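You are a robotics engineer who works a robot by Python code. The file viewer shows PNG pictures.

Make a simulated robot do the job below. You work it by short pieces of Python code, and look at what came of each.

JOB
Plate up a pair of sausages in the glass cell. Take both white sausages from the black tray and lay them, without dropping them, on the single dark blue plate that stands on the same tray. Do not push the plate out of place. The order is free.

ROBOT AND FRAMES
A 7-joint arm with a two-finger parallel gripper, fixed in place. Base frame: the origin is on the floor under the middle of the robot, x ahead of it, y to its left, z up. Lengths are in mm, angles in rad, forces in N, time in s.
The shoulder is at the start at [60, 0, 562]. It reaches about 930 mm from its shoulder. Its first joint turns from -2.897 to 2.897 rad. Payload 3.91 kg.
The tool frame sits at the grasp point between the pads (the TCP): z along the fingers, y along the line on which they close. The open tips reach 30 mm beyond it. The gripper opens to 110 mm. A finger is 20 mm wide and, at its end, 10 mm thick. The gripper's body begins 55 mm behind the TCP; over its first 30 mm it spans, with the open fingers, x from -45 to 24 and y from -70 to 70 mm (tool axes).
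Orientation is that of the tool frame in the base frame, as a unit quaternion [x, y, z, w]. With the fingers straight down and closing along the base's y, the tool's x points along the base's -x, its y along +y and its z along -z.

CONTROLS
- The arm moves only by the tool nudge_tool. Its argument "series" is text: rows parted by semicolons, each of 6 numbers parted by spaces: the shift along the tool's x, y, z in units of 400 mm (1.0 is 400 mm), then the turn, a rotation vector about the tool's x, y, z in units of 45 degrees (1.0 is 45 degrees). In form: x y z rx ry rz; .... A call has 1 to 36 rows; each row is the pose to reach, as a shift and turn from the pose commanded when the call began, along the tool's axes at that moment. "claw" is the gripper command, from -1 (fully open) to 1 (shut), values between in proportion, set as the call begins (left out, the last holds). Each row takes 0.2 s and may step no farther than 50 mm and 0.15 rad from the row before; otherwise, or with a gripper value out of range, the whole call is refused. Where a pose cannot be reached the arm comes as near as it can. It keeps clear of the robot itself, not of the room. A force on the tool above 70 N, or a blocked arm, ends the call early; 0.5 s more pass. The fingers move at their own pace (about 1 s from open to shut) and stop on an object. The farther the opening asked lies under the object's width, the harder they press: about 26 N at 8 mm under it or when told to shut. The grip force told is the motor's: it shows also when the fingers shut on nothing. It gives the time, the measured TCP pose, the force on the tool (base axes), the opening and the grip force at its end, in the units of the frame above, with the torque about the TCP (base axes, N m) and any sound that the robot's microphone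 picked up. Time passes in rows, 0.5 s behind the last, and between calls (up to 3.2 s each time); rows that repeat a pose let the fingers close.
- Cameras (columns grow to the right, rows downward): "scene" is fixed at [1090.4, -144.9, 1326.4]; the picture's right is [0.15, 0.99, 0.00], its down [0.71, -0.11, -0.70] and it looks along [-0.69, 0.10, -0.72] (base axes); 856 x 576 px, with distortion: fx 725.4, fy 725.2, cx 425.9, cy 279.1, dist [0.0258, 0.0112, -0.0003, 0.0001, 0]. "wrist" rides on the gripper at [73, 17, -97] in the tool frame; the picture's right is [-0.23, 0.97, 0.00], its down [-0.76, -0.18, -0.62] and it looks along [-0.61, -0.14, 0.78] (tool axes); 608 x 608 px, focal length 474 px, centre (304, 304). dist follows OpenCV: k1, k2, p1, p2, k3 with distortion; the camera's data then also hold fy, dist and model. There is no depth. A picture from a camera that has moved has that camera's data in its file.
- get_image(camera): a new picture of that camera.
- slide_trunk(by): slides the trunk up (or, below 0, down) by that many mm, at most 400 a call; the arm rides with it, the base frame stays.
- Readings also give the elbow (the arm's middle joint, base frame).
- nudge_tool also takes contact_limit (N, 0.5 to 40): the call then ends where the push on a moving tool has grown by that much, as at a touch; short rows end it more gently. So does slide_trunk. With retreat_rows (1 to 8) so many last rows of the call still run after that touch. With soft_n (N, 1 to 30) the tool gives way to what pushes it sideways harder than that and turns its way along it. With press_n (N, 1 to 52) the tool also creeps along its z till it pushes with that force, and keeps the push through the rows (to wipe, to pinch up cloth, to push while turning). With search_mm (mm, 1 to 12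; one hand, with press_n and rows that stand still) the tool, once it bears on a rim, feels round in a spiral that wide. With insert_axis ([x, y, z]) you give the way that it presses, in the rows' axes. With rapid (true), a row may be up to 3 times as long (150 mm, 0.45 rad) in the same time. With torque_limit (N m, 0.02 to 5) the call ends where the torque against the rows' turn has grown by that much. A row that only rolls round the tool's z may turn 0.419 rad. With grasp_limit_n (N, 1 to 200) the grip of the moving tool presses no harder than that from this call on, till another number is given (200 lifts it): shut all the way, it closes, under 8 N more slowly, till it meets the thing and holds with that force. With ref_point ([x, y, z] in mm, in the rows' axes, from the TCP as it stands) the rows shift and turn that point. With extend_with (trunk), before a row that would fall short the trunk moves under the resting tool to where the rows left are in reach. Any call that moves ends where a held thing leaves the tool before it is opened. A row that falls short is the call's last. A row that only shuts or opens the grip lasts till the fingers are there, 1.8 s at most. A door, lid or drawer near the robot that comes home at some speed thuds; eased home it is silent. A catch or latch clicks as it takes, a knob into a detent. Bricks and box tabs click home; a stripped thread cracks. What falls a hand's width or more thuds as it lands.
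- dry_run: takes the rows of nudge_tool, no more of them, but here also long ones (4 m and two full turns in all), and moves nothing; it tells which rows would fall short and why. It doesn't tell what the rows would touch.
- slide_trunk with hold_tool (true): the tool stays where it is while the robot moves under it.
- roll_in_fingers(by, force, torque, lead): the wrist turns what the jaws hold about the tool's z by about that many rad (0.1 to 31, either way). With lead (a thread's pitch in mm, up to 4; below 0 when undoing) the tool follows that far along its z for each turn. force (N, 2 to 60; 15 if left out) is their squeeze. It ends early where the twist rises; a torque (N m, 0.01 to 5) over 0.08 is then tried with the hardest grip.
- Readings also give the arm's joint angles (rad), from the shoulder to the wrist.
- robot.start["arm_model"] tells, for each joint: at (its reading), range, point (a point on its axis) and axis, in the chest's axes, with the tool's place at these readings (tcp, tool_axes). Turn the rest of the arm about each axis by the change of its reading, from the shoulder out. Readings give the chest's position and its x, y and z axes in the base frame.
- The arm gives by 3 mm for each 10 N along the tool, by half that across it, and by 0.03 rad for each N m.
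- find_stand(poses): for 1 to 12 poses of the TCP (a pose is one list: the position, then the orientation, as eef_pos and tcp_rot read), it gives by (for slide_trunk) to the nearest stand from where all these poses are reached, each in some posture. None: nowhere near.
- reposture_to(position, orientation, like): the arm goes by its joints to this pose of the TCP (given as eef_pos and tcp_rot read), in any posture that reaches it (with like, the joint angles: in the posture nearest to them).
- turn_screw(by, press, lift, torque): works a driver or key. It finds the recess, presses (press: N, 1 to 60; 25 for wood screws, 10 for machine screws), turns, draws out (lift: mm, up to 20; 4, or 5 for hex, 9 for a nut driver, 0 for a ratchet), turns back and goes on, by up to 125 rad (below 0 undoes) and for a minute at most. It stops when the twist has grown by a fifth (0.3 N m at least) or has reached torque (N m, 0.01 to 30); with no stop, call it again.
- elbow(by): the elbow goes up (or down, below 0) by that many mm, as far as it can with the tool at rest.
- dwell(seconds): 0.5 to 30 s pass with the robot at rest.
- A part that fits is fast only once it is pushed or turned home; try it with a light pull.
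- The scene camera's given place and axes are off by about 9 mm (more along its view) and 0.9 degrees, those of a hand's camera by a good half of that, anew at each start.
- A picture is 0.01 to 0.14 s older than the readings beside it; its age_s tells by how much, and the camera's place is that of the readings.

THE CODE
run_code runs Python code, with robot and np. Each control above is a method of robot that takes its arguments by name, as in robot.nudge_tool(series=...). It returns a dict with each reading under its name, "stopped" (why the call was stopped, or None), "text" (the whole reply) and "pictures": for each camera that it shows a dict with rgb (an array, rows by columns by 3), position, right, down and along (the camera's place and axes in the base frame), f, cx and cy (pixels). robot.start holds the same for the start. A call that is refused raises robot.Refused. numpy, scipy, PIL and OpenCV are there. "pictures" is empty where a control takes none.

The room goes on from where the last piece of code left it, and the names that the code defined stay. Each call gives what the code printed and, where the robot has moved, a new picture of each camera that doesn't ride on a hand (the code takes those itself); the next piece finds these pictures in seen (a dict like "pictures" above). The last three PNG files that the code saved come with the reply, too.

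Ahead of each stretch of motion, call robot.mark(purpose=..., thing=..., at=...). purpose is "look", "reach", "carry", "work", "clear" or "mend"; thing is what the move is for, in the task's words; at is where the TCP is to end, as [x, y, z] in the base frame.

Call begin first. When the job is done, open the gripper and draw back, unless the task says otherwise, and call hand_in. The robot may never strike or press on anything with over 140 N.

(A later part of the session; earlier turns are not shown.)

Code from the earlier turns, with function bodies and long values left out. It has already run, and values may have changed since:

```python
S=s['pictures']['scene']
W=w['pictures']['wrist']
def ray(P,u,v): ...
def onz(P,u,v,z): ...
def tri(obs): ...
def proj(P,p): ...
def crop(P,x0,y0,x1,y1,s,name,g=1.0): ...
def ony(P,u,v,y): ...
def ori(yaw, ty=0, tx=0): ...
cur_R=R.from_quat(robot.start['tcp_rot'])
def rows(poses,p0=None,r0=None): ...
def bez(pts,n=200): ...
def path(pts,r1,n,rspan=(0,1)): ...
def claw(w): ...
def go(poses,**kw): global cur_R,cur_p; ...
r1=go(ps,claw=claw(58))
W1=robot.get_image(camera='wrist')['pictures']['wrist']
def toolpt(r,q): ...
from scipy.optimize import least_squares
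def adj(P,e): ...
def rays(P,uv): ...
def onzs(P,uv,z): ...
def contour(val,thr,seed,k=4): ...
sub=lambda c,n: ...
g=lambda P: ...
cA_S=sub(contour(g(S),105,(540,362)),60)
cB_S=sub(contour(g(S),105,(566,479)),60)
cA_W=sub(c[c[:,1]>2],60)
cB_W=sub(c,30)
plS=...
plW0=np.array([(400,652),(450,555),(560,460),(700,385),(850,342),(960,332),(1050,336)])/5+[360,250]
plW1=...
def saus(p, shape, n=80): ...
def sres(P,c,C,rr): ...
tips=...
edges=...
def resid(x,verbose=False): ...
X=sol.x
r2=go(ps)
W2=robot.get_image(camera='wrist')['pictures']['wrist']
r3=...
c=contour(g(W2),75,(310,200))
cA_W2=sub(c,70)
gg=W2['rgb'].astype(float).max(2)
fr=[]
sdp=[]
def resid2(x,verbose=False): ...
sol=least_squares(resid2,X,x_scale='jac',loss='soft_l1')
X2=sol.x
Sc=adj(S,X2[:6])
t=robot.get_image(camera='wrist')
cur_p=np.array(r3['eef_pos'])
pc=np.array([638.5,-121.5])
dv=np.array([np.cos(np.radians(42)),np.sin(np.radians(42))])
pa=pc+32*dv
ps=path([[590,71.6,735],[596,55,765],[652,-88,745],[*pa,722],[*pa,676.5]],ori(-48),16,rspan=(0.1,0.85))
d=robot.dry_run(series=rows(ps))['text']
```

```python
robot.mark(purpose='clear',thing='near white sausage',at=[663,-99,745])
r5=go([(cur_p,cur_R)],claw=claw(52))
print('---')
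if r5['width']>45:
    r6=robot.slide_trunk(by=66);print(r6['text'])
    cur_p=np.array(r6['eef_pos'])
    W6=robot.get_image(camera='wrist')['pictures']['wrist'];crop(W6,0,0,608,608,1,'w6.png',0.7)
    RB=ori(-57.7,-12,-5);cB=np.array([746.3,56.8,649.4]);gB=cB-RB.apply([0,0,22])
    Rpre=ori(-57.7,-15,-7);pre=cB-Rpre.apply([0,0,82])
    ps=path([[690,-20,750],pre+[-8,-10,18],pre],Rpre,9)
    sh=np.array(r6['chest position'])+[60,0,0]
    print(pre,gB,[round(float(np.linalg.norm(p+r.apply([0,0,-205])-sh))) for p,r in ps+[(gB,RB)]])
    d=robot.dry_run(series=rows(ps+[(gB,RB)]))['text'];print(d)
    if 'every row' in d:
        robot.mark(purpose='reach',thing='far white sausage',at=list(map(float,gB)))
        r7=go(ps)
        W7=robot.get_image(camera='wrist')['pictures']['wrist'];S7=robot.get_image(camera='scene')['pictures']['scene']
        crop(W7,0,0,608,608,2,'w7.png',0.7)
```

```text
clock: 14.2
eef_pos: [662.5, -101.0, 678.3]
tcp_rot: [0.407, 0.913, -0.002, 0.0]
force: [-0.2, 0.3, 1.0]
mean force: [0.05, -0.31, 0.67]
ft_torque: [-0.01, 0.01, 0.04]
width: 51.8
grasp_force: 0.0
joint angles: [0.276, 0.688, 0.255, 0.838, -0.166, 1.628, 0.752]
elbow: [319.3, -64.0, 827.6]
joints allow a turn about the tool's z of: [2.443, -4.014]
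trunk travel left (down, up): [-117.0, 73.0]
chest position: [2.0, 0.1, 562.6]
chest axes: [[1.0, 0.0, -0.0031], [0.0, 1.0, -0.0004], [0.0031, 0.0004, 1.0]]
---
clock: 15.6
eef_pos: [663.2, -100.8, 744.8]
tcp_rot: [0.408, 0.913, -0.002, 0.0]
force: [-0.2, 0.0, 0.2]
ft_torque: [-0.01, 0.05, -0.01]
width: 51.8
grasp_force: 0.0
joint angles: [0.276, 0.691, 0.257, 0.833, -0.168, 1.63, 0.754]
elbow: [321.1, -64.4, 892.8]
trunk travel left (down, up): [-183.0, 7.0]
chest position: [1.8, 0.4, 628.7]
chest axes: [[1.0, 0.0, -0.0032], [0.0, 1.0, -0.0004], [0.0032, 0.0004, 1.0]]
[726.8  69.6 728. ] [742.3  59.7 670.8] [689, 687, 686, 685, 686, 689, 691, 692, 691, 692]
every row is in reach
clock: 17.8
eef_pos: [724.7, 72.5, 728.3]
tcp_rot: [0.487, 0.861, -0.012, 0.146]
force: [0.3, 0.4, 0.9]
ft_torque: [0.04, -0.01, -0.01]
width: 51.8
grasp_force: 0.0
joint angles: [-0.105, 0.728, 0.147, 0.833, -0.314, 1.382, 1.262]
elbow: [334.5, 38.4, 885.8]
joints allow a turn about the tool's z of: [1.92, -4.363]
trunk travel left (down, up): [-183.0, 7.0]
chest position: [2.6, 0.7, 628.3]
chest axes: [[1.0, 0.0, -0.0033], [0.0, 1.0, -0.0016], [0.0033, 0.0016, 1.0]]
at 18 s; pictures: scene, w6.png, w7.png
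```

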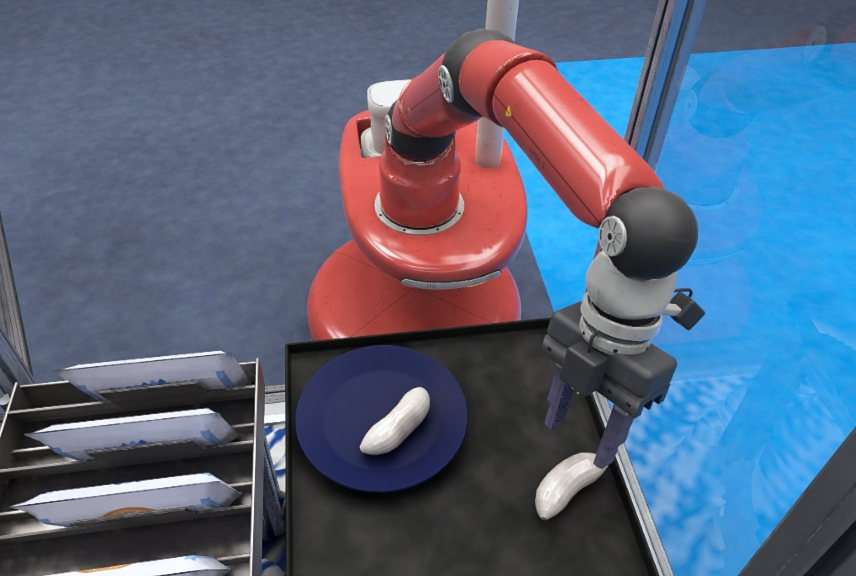

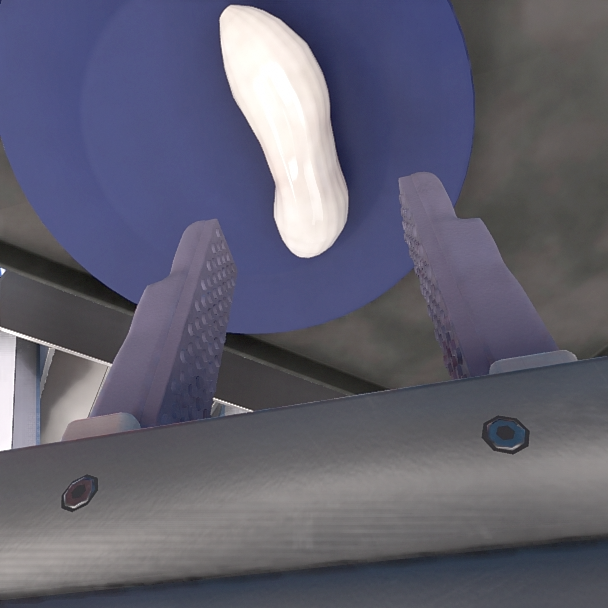

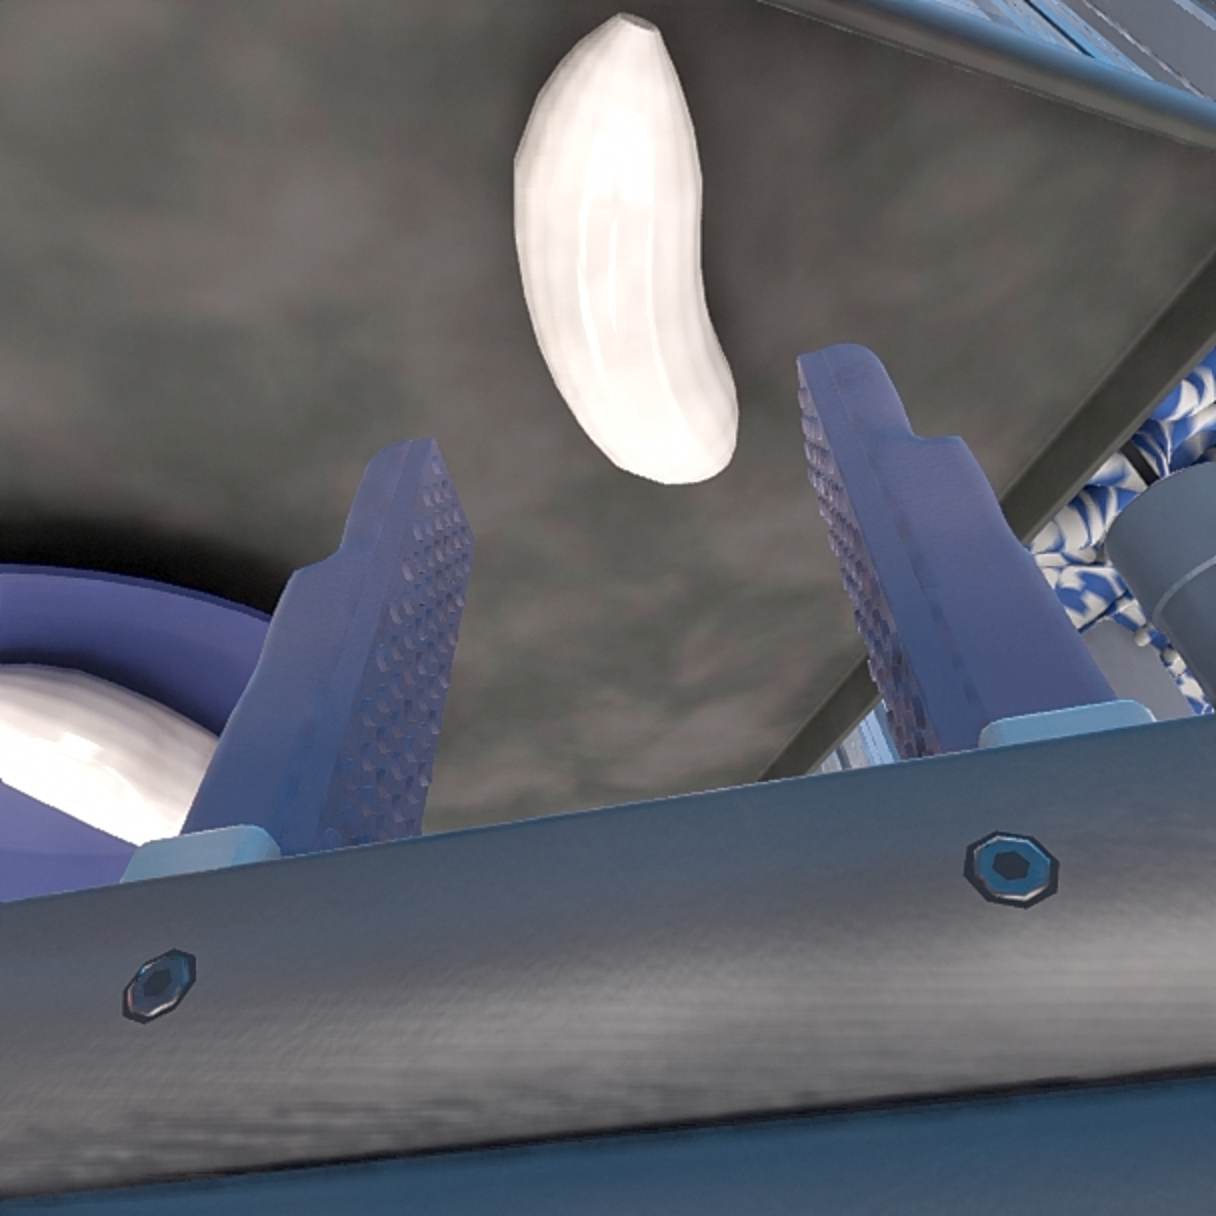

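```python
W7c=adj(W7,X2[6:12]);cB7=sub(contour(g(W7),140,(305,120)),70);sh=X2[24:29]
f=lambda p:np.r_[sres(W7c,cB7,*saus(p,sh))/2,sres(Sc,cB_S,*saus(p,sh))]
s_=least_squares(f,[746,57,649.4,-1.0]);pB=s_.x;print(pB[:3],np.degrees(pB[3]),np.std(s_.fun))
cA7=sub(contour(g(S7),105,(395,425)),60)
s_=least_squares(lambda p:sres(Sc,cA7,*saus([p[0],p[1],656,p[2]],sh)),[663,-100,2.3]);print(s_.x[:2],np.degrees(s_.x[2]),np.std(s_.fun))
crop(S7,280,330,490,510,5,'a.png',0.8)
for ty,tx in [(-10,-3),(-10,-4),(-12,-4)]:
    RB=ori(np.degrees(pB[3]),ty,tx);gB=np.array([pB[0],pB[1],649.4])-RB.apply([0,0,21.5])
    print(gB,np.linalg.norm(gB+RB.apply([0,0,-205])-[62,0,628.5]),min((gB+RB.apply([a,b,30]))[2] for a in(-10,10) for b in(-35,35)))
```

```text
[743.6  58.4 645.9] -58.361629764581615 0.4781169330370769
[ 659.3 -103.1] 131.94329683498066 1.544962597618852
[740.7  61.  670.5] 700.3732396383762 637.474745622939
[740.4  60.8 670.5] 696.9685546793086 636.8757967326308
[740.   61.4 670.4] 693.579600889442 636.5904696351807
at 18 s; pictures: a.png
```

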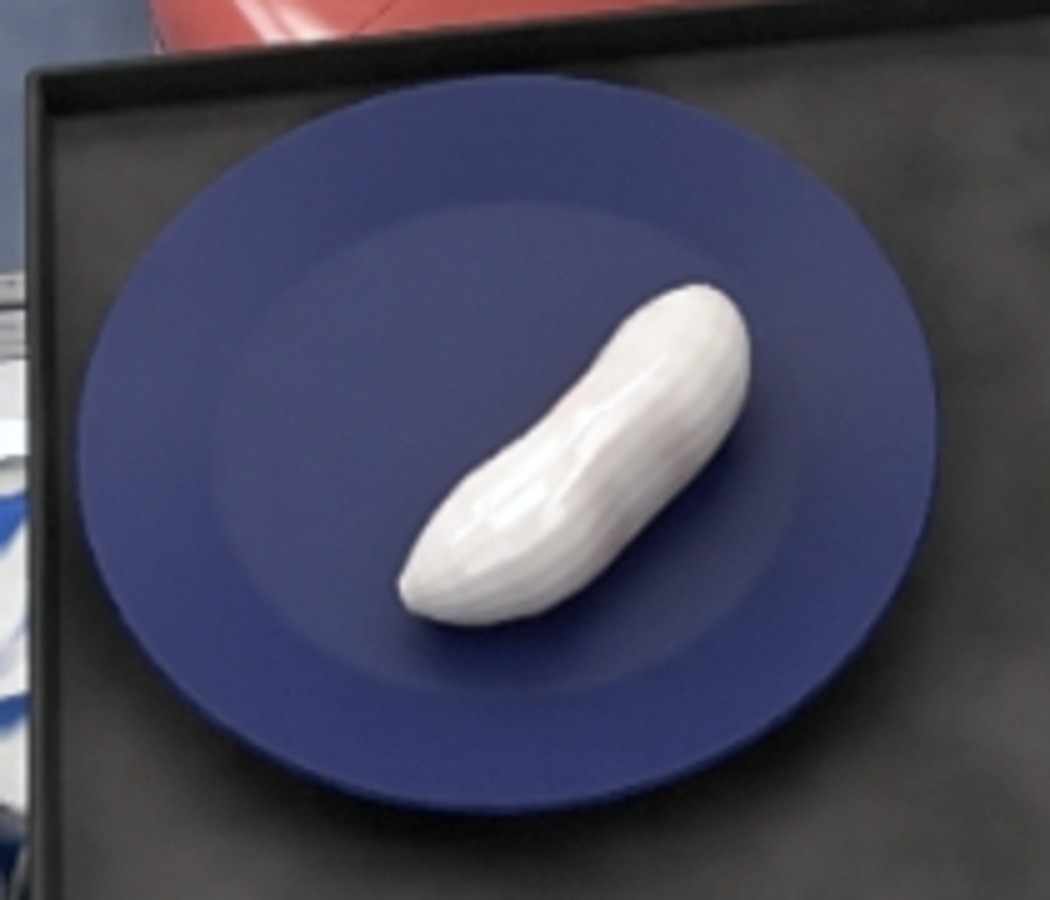

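```python
RB=ori(-58.2,-10,-4);gB=np.array([744.5,58.3,648.8])-RB.apply([0,0,21.5])
cur_p=np.array(r7['eef_pos'])
robot.mark(purpose='reach',thing='far white sausage',at=list(map(float,gB)))
ps=path([gB-RB.apply([0,0,30]),gB],RB,5,rspan=(0,0.7))
r8=go(ps)
W8=robot.get_image(camera='wrist')['pictures']['wrist'];crop(W8,0,0,608,608,1,'w8.png',0.7)
if r8['stopped'] is None and np.linalg.norm(r8['force'])<3 and np.linalg.norm(np.array(r8['eef_pos'])-gB)<5:
    r9=go([(cur_p,cur_R)],claw=1,grasp_limit_n=4)
    W9=robot.get_image(camera='wrist')['pictures']['wrist'];crop(W9,0,0,608,608,2,'w9.png',0.7)
```

```text
clock: 19.3
eef_pos: [743.8, 57.6, 669.0]
tcp_rot: [0.489, 0.867, -0.012, 0.095]
force: [-0.3, 0.2, -0.2]
ft_torque: [0.0, -0.03, 0.0]
width: 51.8
grasp_force: 0.0
joint angles: [-0.063, 0.859, 0.162, 0.745, -0.262, 1.41, 1.213]
elbow: [367.4, 26.2, 843.8]
joints allow a turn about the tool's z of: [1.92, -4.363]
trunk travel left (down, up): [-183.0, 7.0]
chest position: [2.7, 0.6, 628.3]
chest axes: [[1.0, 0.0, -0.0036], [0.0, 1.0, -0.0014], [0.0036, 0.0014, 1.0]]
clock: 21.7
eef_pos: [743.6, 58.1, 669.0]
tcp_rot: [0.489, 0.867, -0.015, 0.095]
force: [0.0, -0.1, 1.0]
mean force: [-0.01, 0.06, 0.22]
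ft_torque: [-0.02, 0.01, -0.01]
width: 24.9
grasp_force: 3.1
joint angles: [-0.065, 0.86, 0.161, 0.742, -0.264, 1.412, 1.211]
elbow: [367.6, 27.6, 845.3]
joints allow a turn about the tool's z of: [1.92, -4.363]
trunk travel left (down, up): [-183.0, 7.0]
chest position: [2.7, 0.6, 628.3]
chest axes: [[1.0, 0.0, -0.0035], [0.0, 1.0, -0.0015], [0.0035, 0.0015, 1.0]]
at 22 s; pictures: scene, w8.png, w9.png
```

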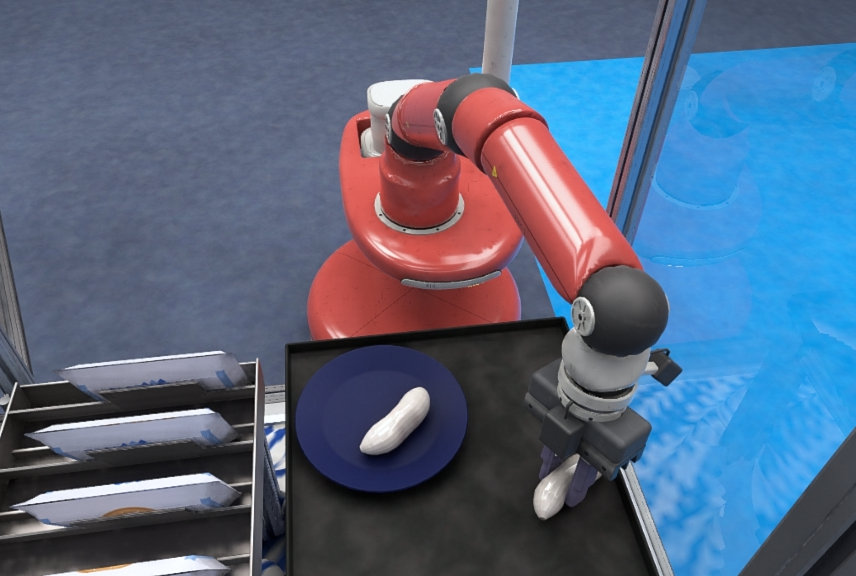

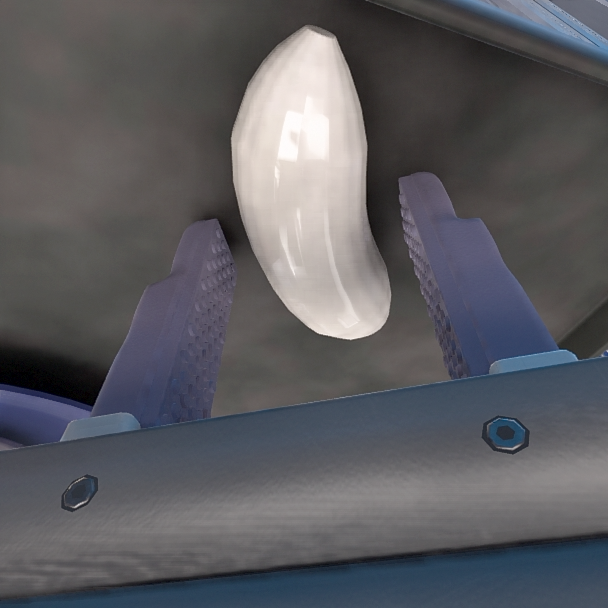

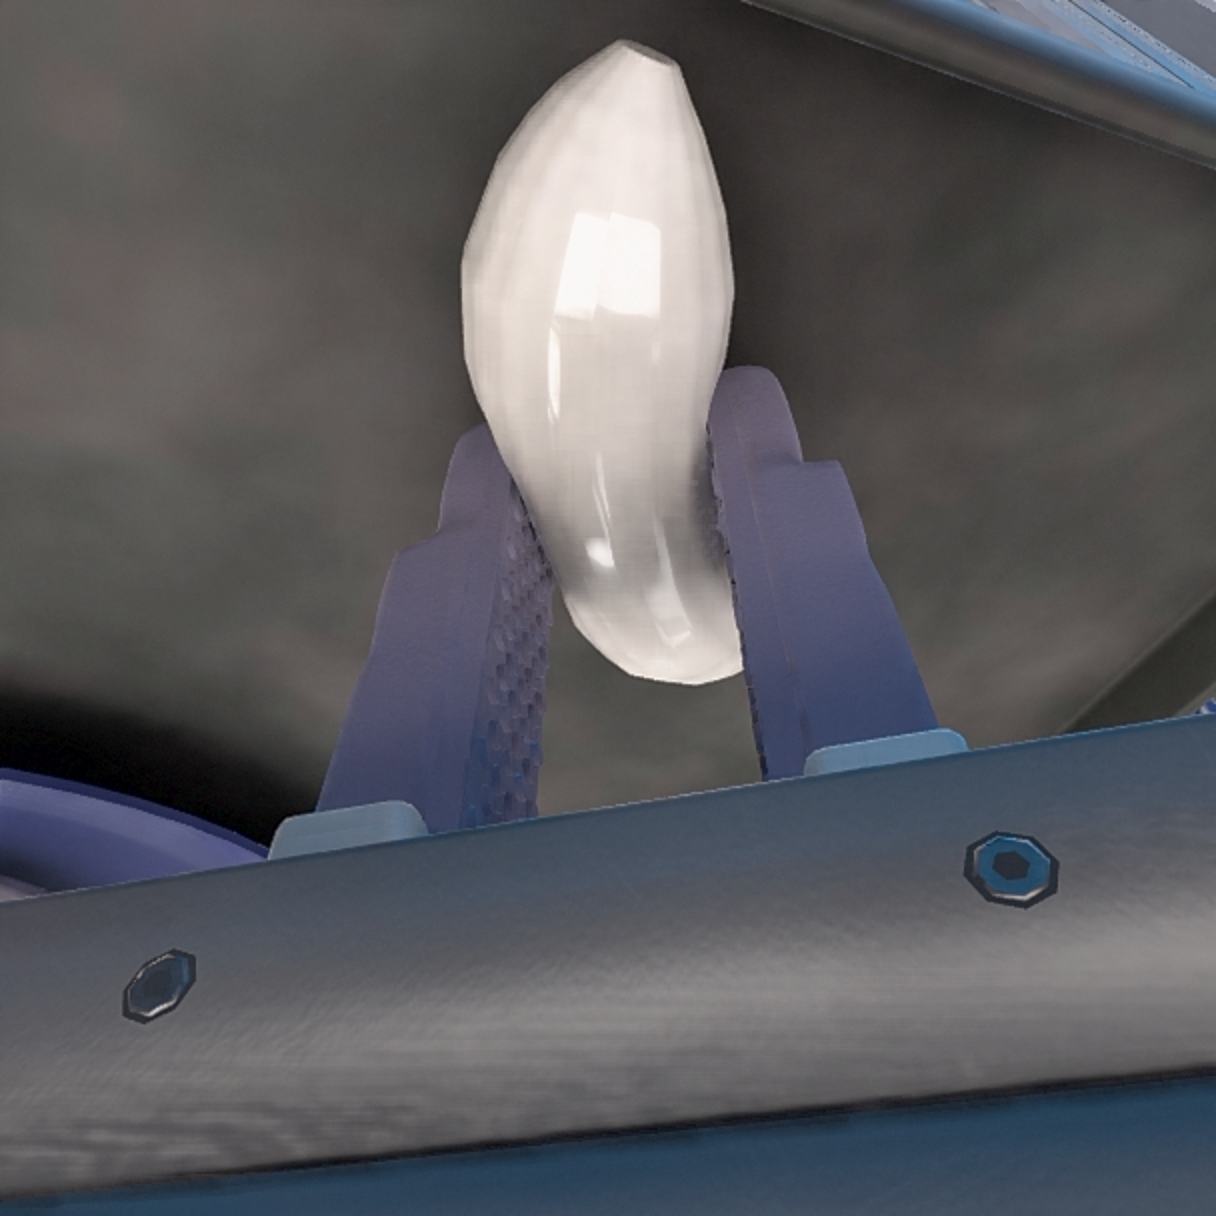

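```python
cur_p=np.array(r9['eef_pos'])
RP=ori(-48,-10,-2);pb=(pc-30*dv)-RP.apply([0,0,21.5])[:2];end=np.array([*pb,677.0])
ps=path([[738,54,725],[705,10,760],[*(pb+[12,25]),770],[*pb,765],[*pb,722],end],RP,18,rspan=(0.1,0.8))
CA,rA=saus([659.3,-103.1,657,np.radians(132)],X2[24:29])
CB,rB=saus([745,58,648.5,np.radians(-58.2)],X2[24:29]);loc=cur_R.inv().apply(CB-cur_p)
for p,r in ps:
    Cw=p+r.apply(loc)
    print(p,round(float(np.linalg.norm(p+r.apply([0,0,-205])-[62,0,628.5]))),round(float((np.linalg.norm(Cw[:,None]-CA[None],axis=2)-rB[:,None]-rA[None]).min())))
d=robot.dry_run(series=rows(ps))['text'];print(d)
if 'every row' in d:
    robot.mark(purpose='carry',thing='far white sausage',at=list(map(float,end)))
    r10=go(ps,grasp_limit_n=4.5)
    W10=robot.get_image(camera='wrist')['pictures']['wrist'];S10=robot.get_image(camera='scene')['pictures']['scene']
    crop(W10,0,0,608,608,2,'w10.png',0.7);crop(S10,280,310,490,510,5,'a.png',0.7)
```

```text
[743.3  57.9 671.5] 700 141
[742.2  56.8 678.7] 701 140
[739.5  53.6 689.9] 702 136
[734.   46.6 703.5] 702 129
[725.2  34.6 717.1] 698 117
[713.8  18.3 729.2] 692 103
[700.4  -1.4 739.1] 684 86
[685.8 -23.4 746.8] 674 70
[670.5 -46.7 752. ] 664 57
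[655.2 -70.5 754.6] 654 48
[640.6 -93.7 753.7] 643 44
[ 627.5 -115.   747.5] 632 43
[ 618.1 -130.7  733.6] 619 39
[ 614.2 -137.3  715.1] 608 31
[ 613.3 -139.   698.9] 600 24
[ 613.2 -139.3  686.9] 595 21
[ 613.2 -139.3  679.5] 592 20
[ 613.2 -139.3  677. ] 591 20
every row is in reach
clock: 26.1
eef_pos: [611.3, -138.0, 678.7]
tcp_rot: [0.408, 0.909, -0.024, 0.088]
force: [-0.7, -0.4, -0.5]
ft_torque: [-0.02, 0.06, 0.03]
width: 22.1
grasp_force: 3.3
joint angles: [0.354, 0.443, 0.197, 1.443, -0.19, 1.107, 0.733]
elbow: [242.7, -57.8, 951.4]
joints allow a turn about the tool's z of: [2.443, -4.189]
trunk travel left (down, up): [-183.0, 7.0]
chest position: [1.9, 0.5, 629.1]
chest axes: [[1.0, 0.0, -0.0024], [0.0, 1.0, -0.0003], [0.0024, 0.0003, 1.0]]
at 26 s; pictures: scene, w10.png, a.png
```

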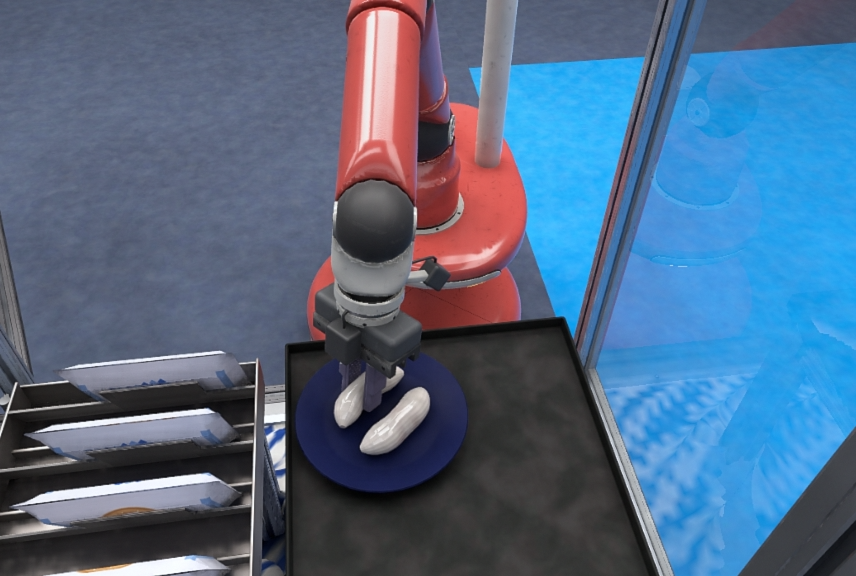

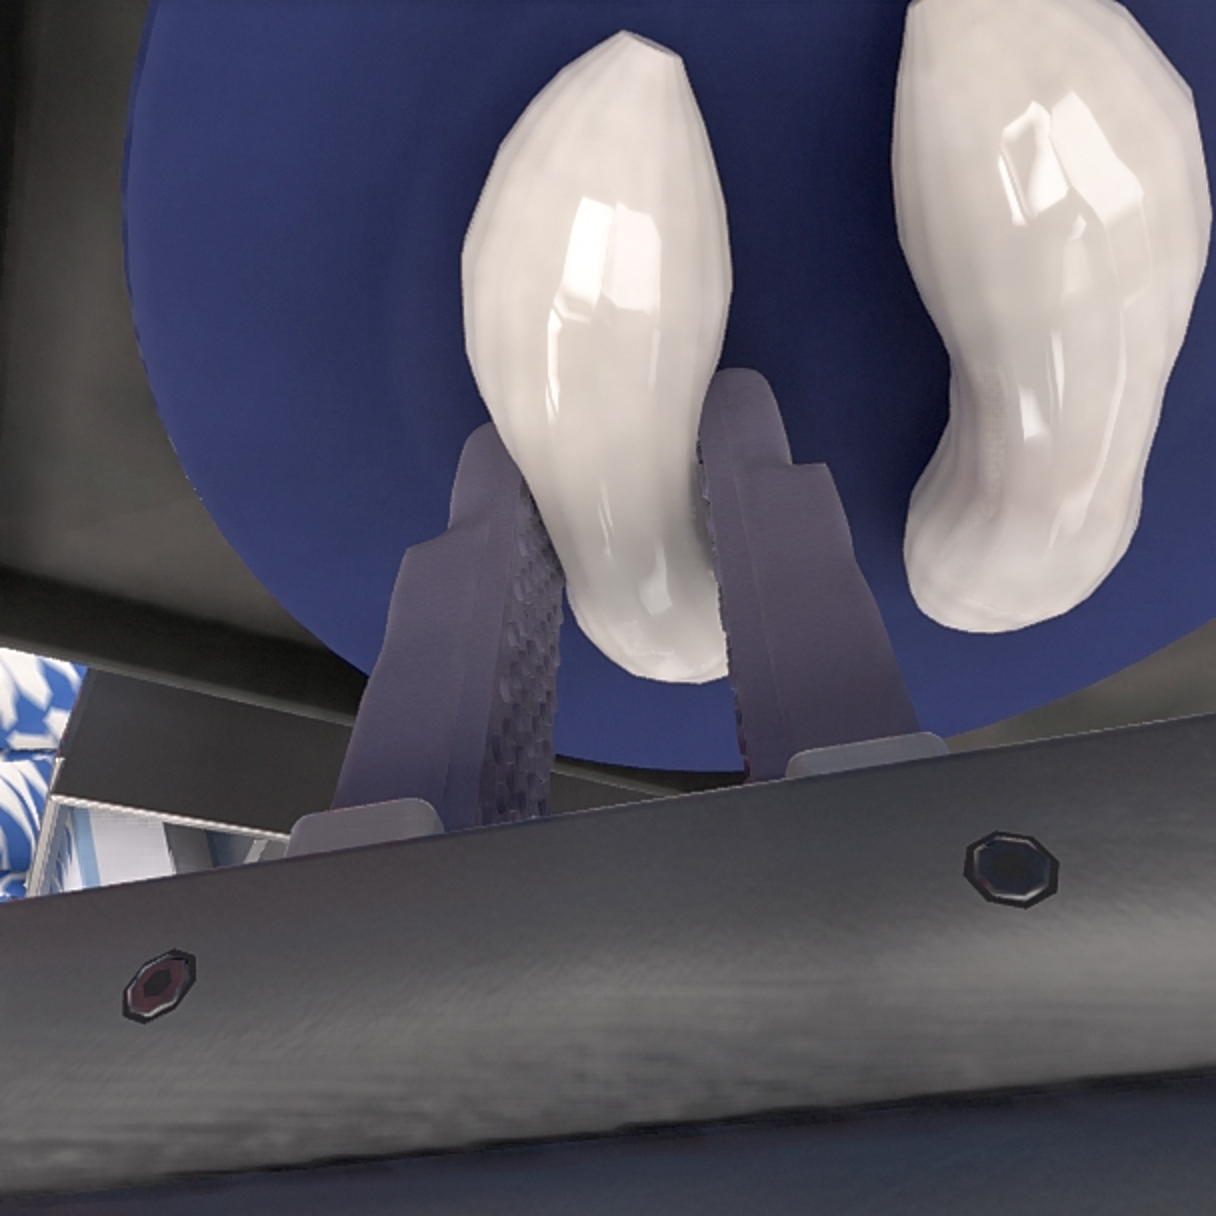

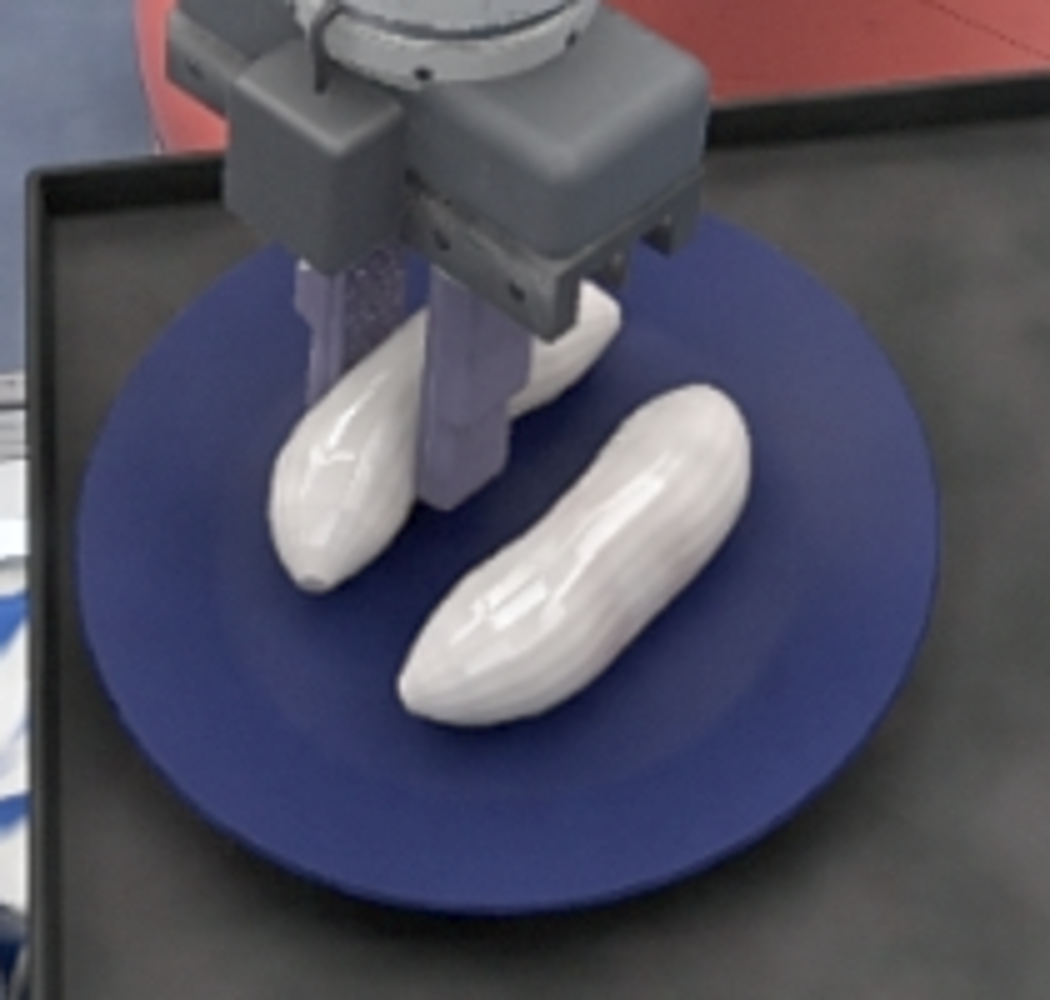

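```python
robot.mark(purpose='carry',thing='far white sausage',at=[611.5,-138,676.7])
r11=go([(cur_p+[0,0,-2],cur_R)])
robot.mark(purpose='clear',thing='far white sausage',at=[500,-135,830])
r12=go([(cur_p,cur_R)],claw=claw(45))
if r12['width']>40:
    p0=cur_p.copy()
    ps=path([p0+[0,0,70],p0+[0,0,130],[500,-135,830]],ori(-40),11,rspan=(0.3,1))
    print(np.array([p for p,_ in ps]))
    r13=go(ps)
    W13=robot.get_image(camera='wrist')['pictures']['wrist'];S13=robot.get_image(camera='scene')['pictures']['scene']
    crop(W13,0,0,608,608,2,'w13.png',0.7);crop(S13,280,330,490,510,5,'a.png',0.8)
```

```text
clock: 26.6
eef_pos: [612.3, -138.4, 677.4]
tcp_rot: [0.408, 0.909, -0.023, 0.088]
force: [-0.1, -0.4, 0.9]
ft_torque: [-0.01, 0.0, -0.02]
width: 22.2
grasp_force: 3.9
joint angles: [0.354, 0.447, 0.195, 1.443, -0.19, 1.103, 0.731]
elbow: [244.9, -62.3, 949.0]
joints allow a turn about the tool's z of: [2.443, -4.189]
trunk travel left (down, up): [-183.0, 7.0]
chest position: [1.9, 0.5, 629.1]
chest axes: [[1.0, 0.0, -0.0023], [0.0, 1.0, -0.0003], [0.0023, 0.0003, 1.0]]
clock: 27.2
eef_pos: [611.8, -138.6, 675.6]
tcp_rot: [0.407, 0.909, -0.019, 0.086]
force: [0.3, -0.2, -0.2]
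mean force: [0.03, -0.12, 0.46]
ft_torque: [-0.02, -0.03, 0.02]
width: 45.0
grasp_force: 0.0
joint angles: [0.36, 0.447, 0.199, 1.445, -0.183, 1.103, 0.726]
elbow: [247.3, -62.3, 948.1]
joints allow a turn about the tool's z of: [2.443, -4.189]
trunk travel left (down, up): [-183.0, 7.0]
chest position: [2.0, 0.5, 629.1]
chest axes: [[1.0, 0.0, -0.0025], [0.0, 1.0, -0.0003], [0.0025, 0.0003, 1.0]]
[[ 613.2 -139.3  679.4]
 [ 613.1 -139.3  692.2]
 [ 612.5 -139.3  712.3]
 [ 609.5 -139.2  738.1]
 [ 600.6 -138.8  766.2]
 [ 582.9 -138.1  791.2]
 [ 559.3 -137.3  808.8]
 [ 535.8 -136.4  819.6]
 [ 516.7 -135.6  825.8]
 [ 504.3 -135.2  829. ]
 [ 500.  -135.   830. ]]
clock: 29.8
eef_pos: [498.7, -132.4, 830.1]
tcp_rot: [0.344, 0.939, 0.0, 0.002]
force: [-0.4, 0.7, 0.1]
ft_torque: [0.0, -0.04, 0.0]
width: 45.0
grasp_force: 0.1
joint angles: [0.457, 0.204, 0.204, 1.339, -0.04, 1.595, 0.443]
elbow: [161.6, -43.2, 985.2]
joints allow a turn about the tool's z of: [2.618, -3.491]
trunk travel left (down, up): [-183.0, 7.0]
chest position: [1.4, 0.5, 629.1]
chest axes: [[1.0, 0.0, -0.0016], [0.0, 1.0, -0.0004], [0.0016, 0.0004, 1.0]]
at 30 s; pictures: scene, w13.png, a.png
```

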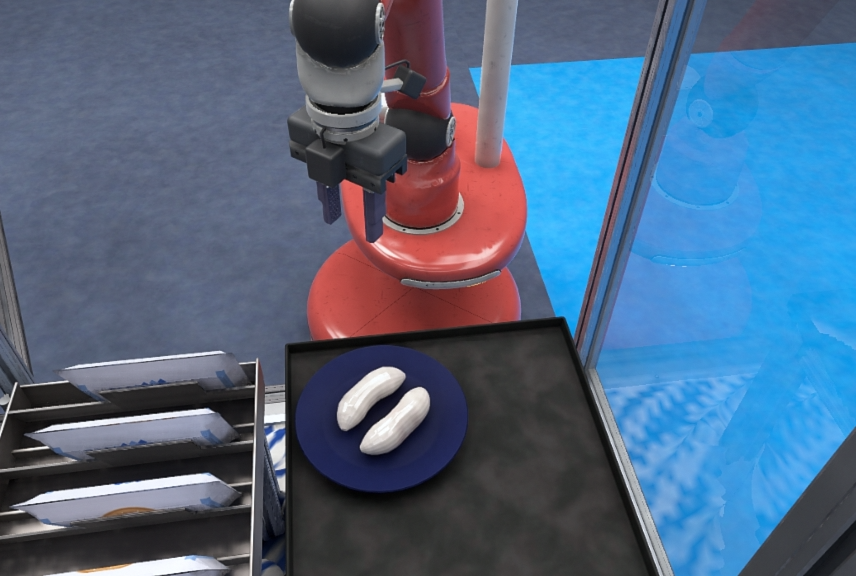

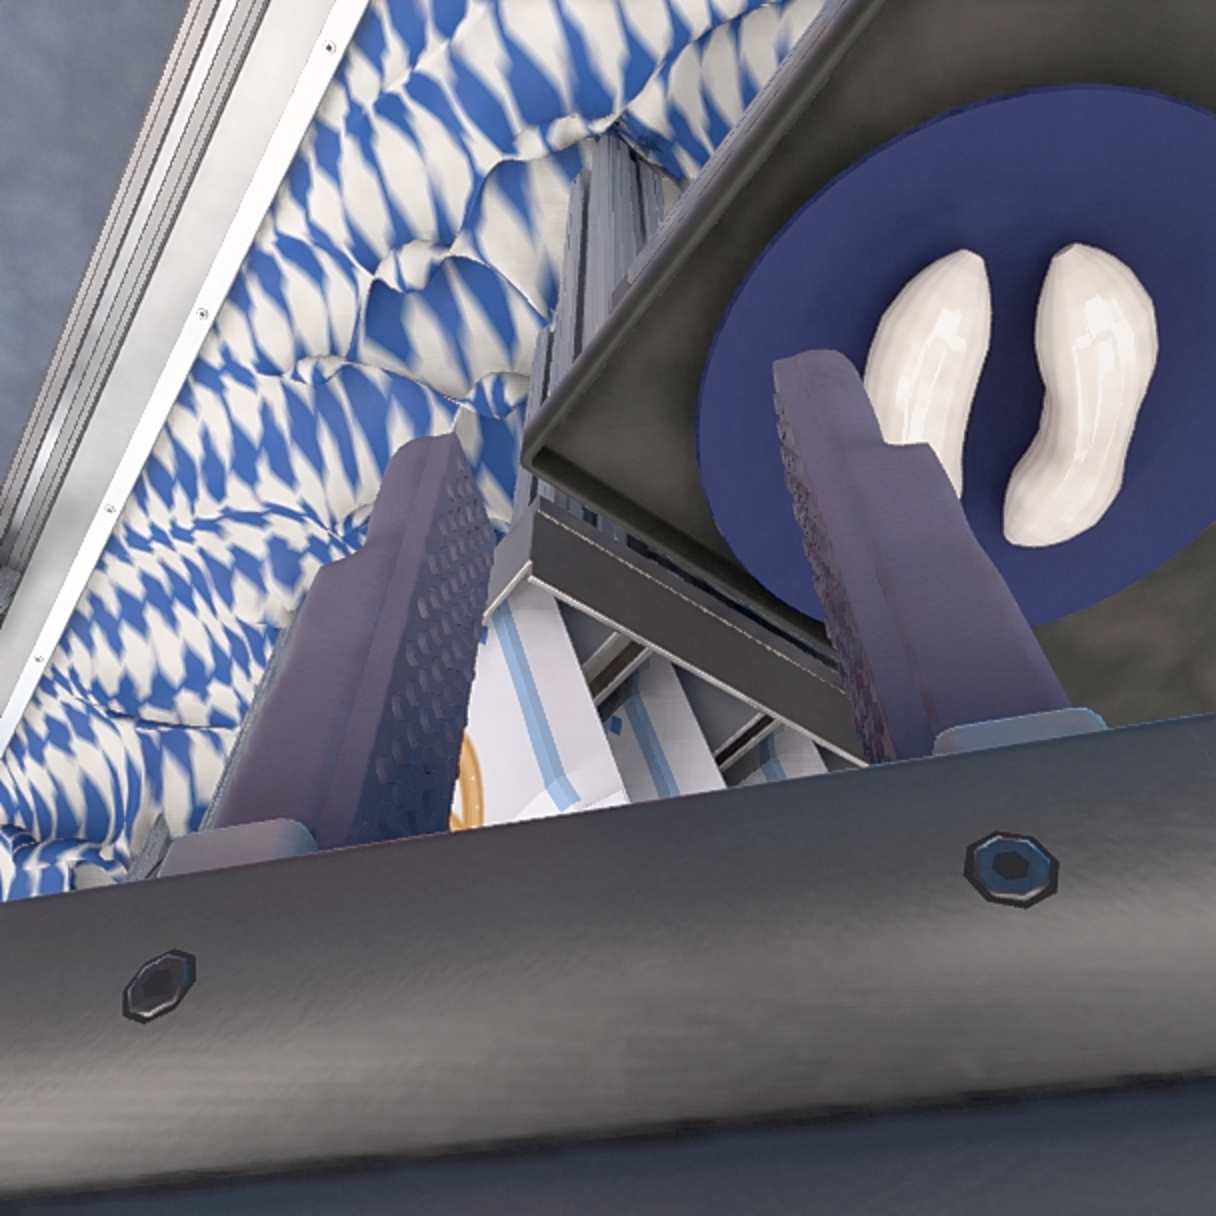

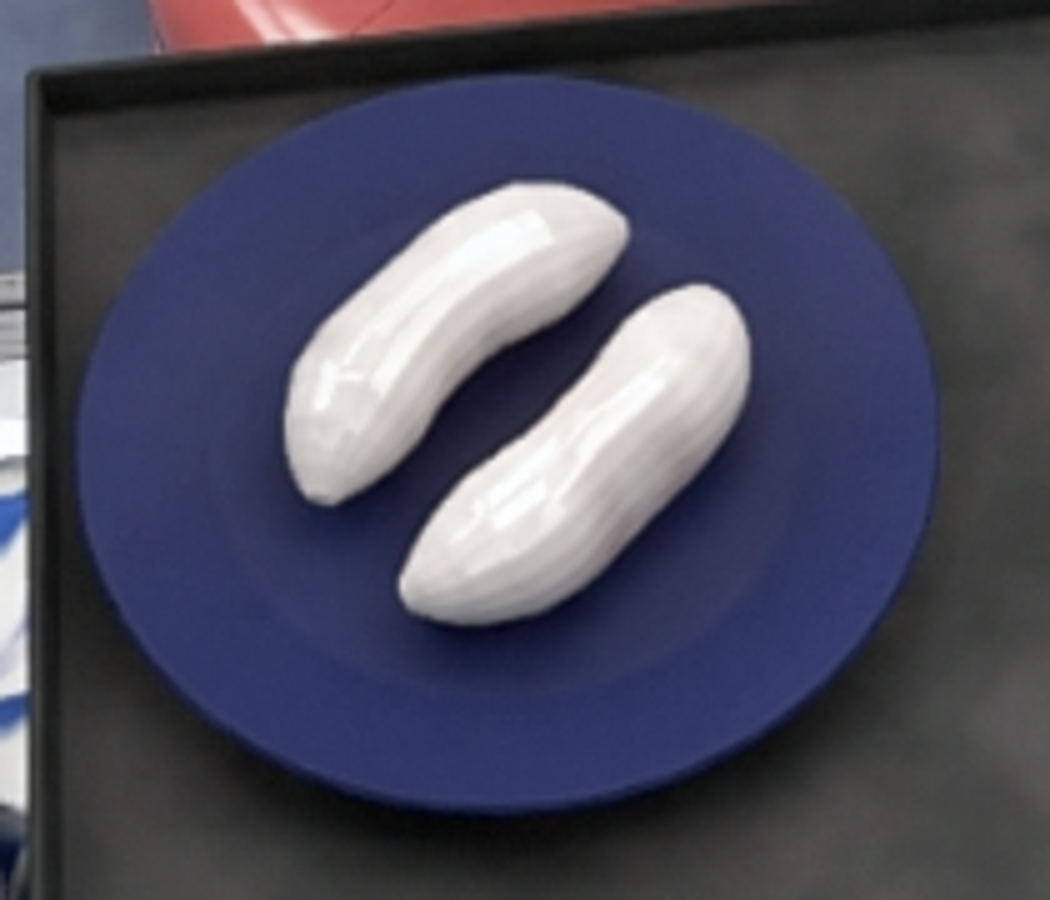

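Request:
hand_in()

```text
Handed in.
```

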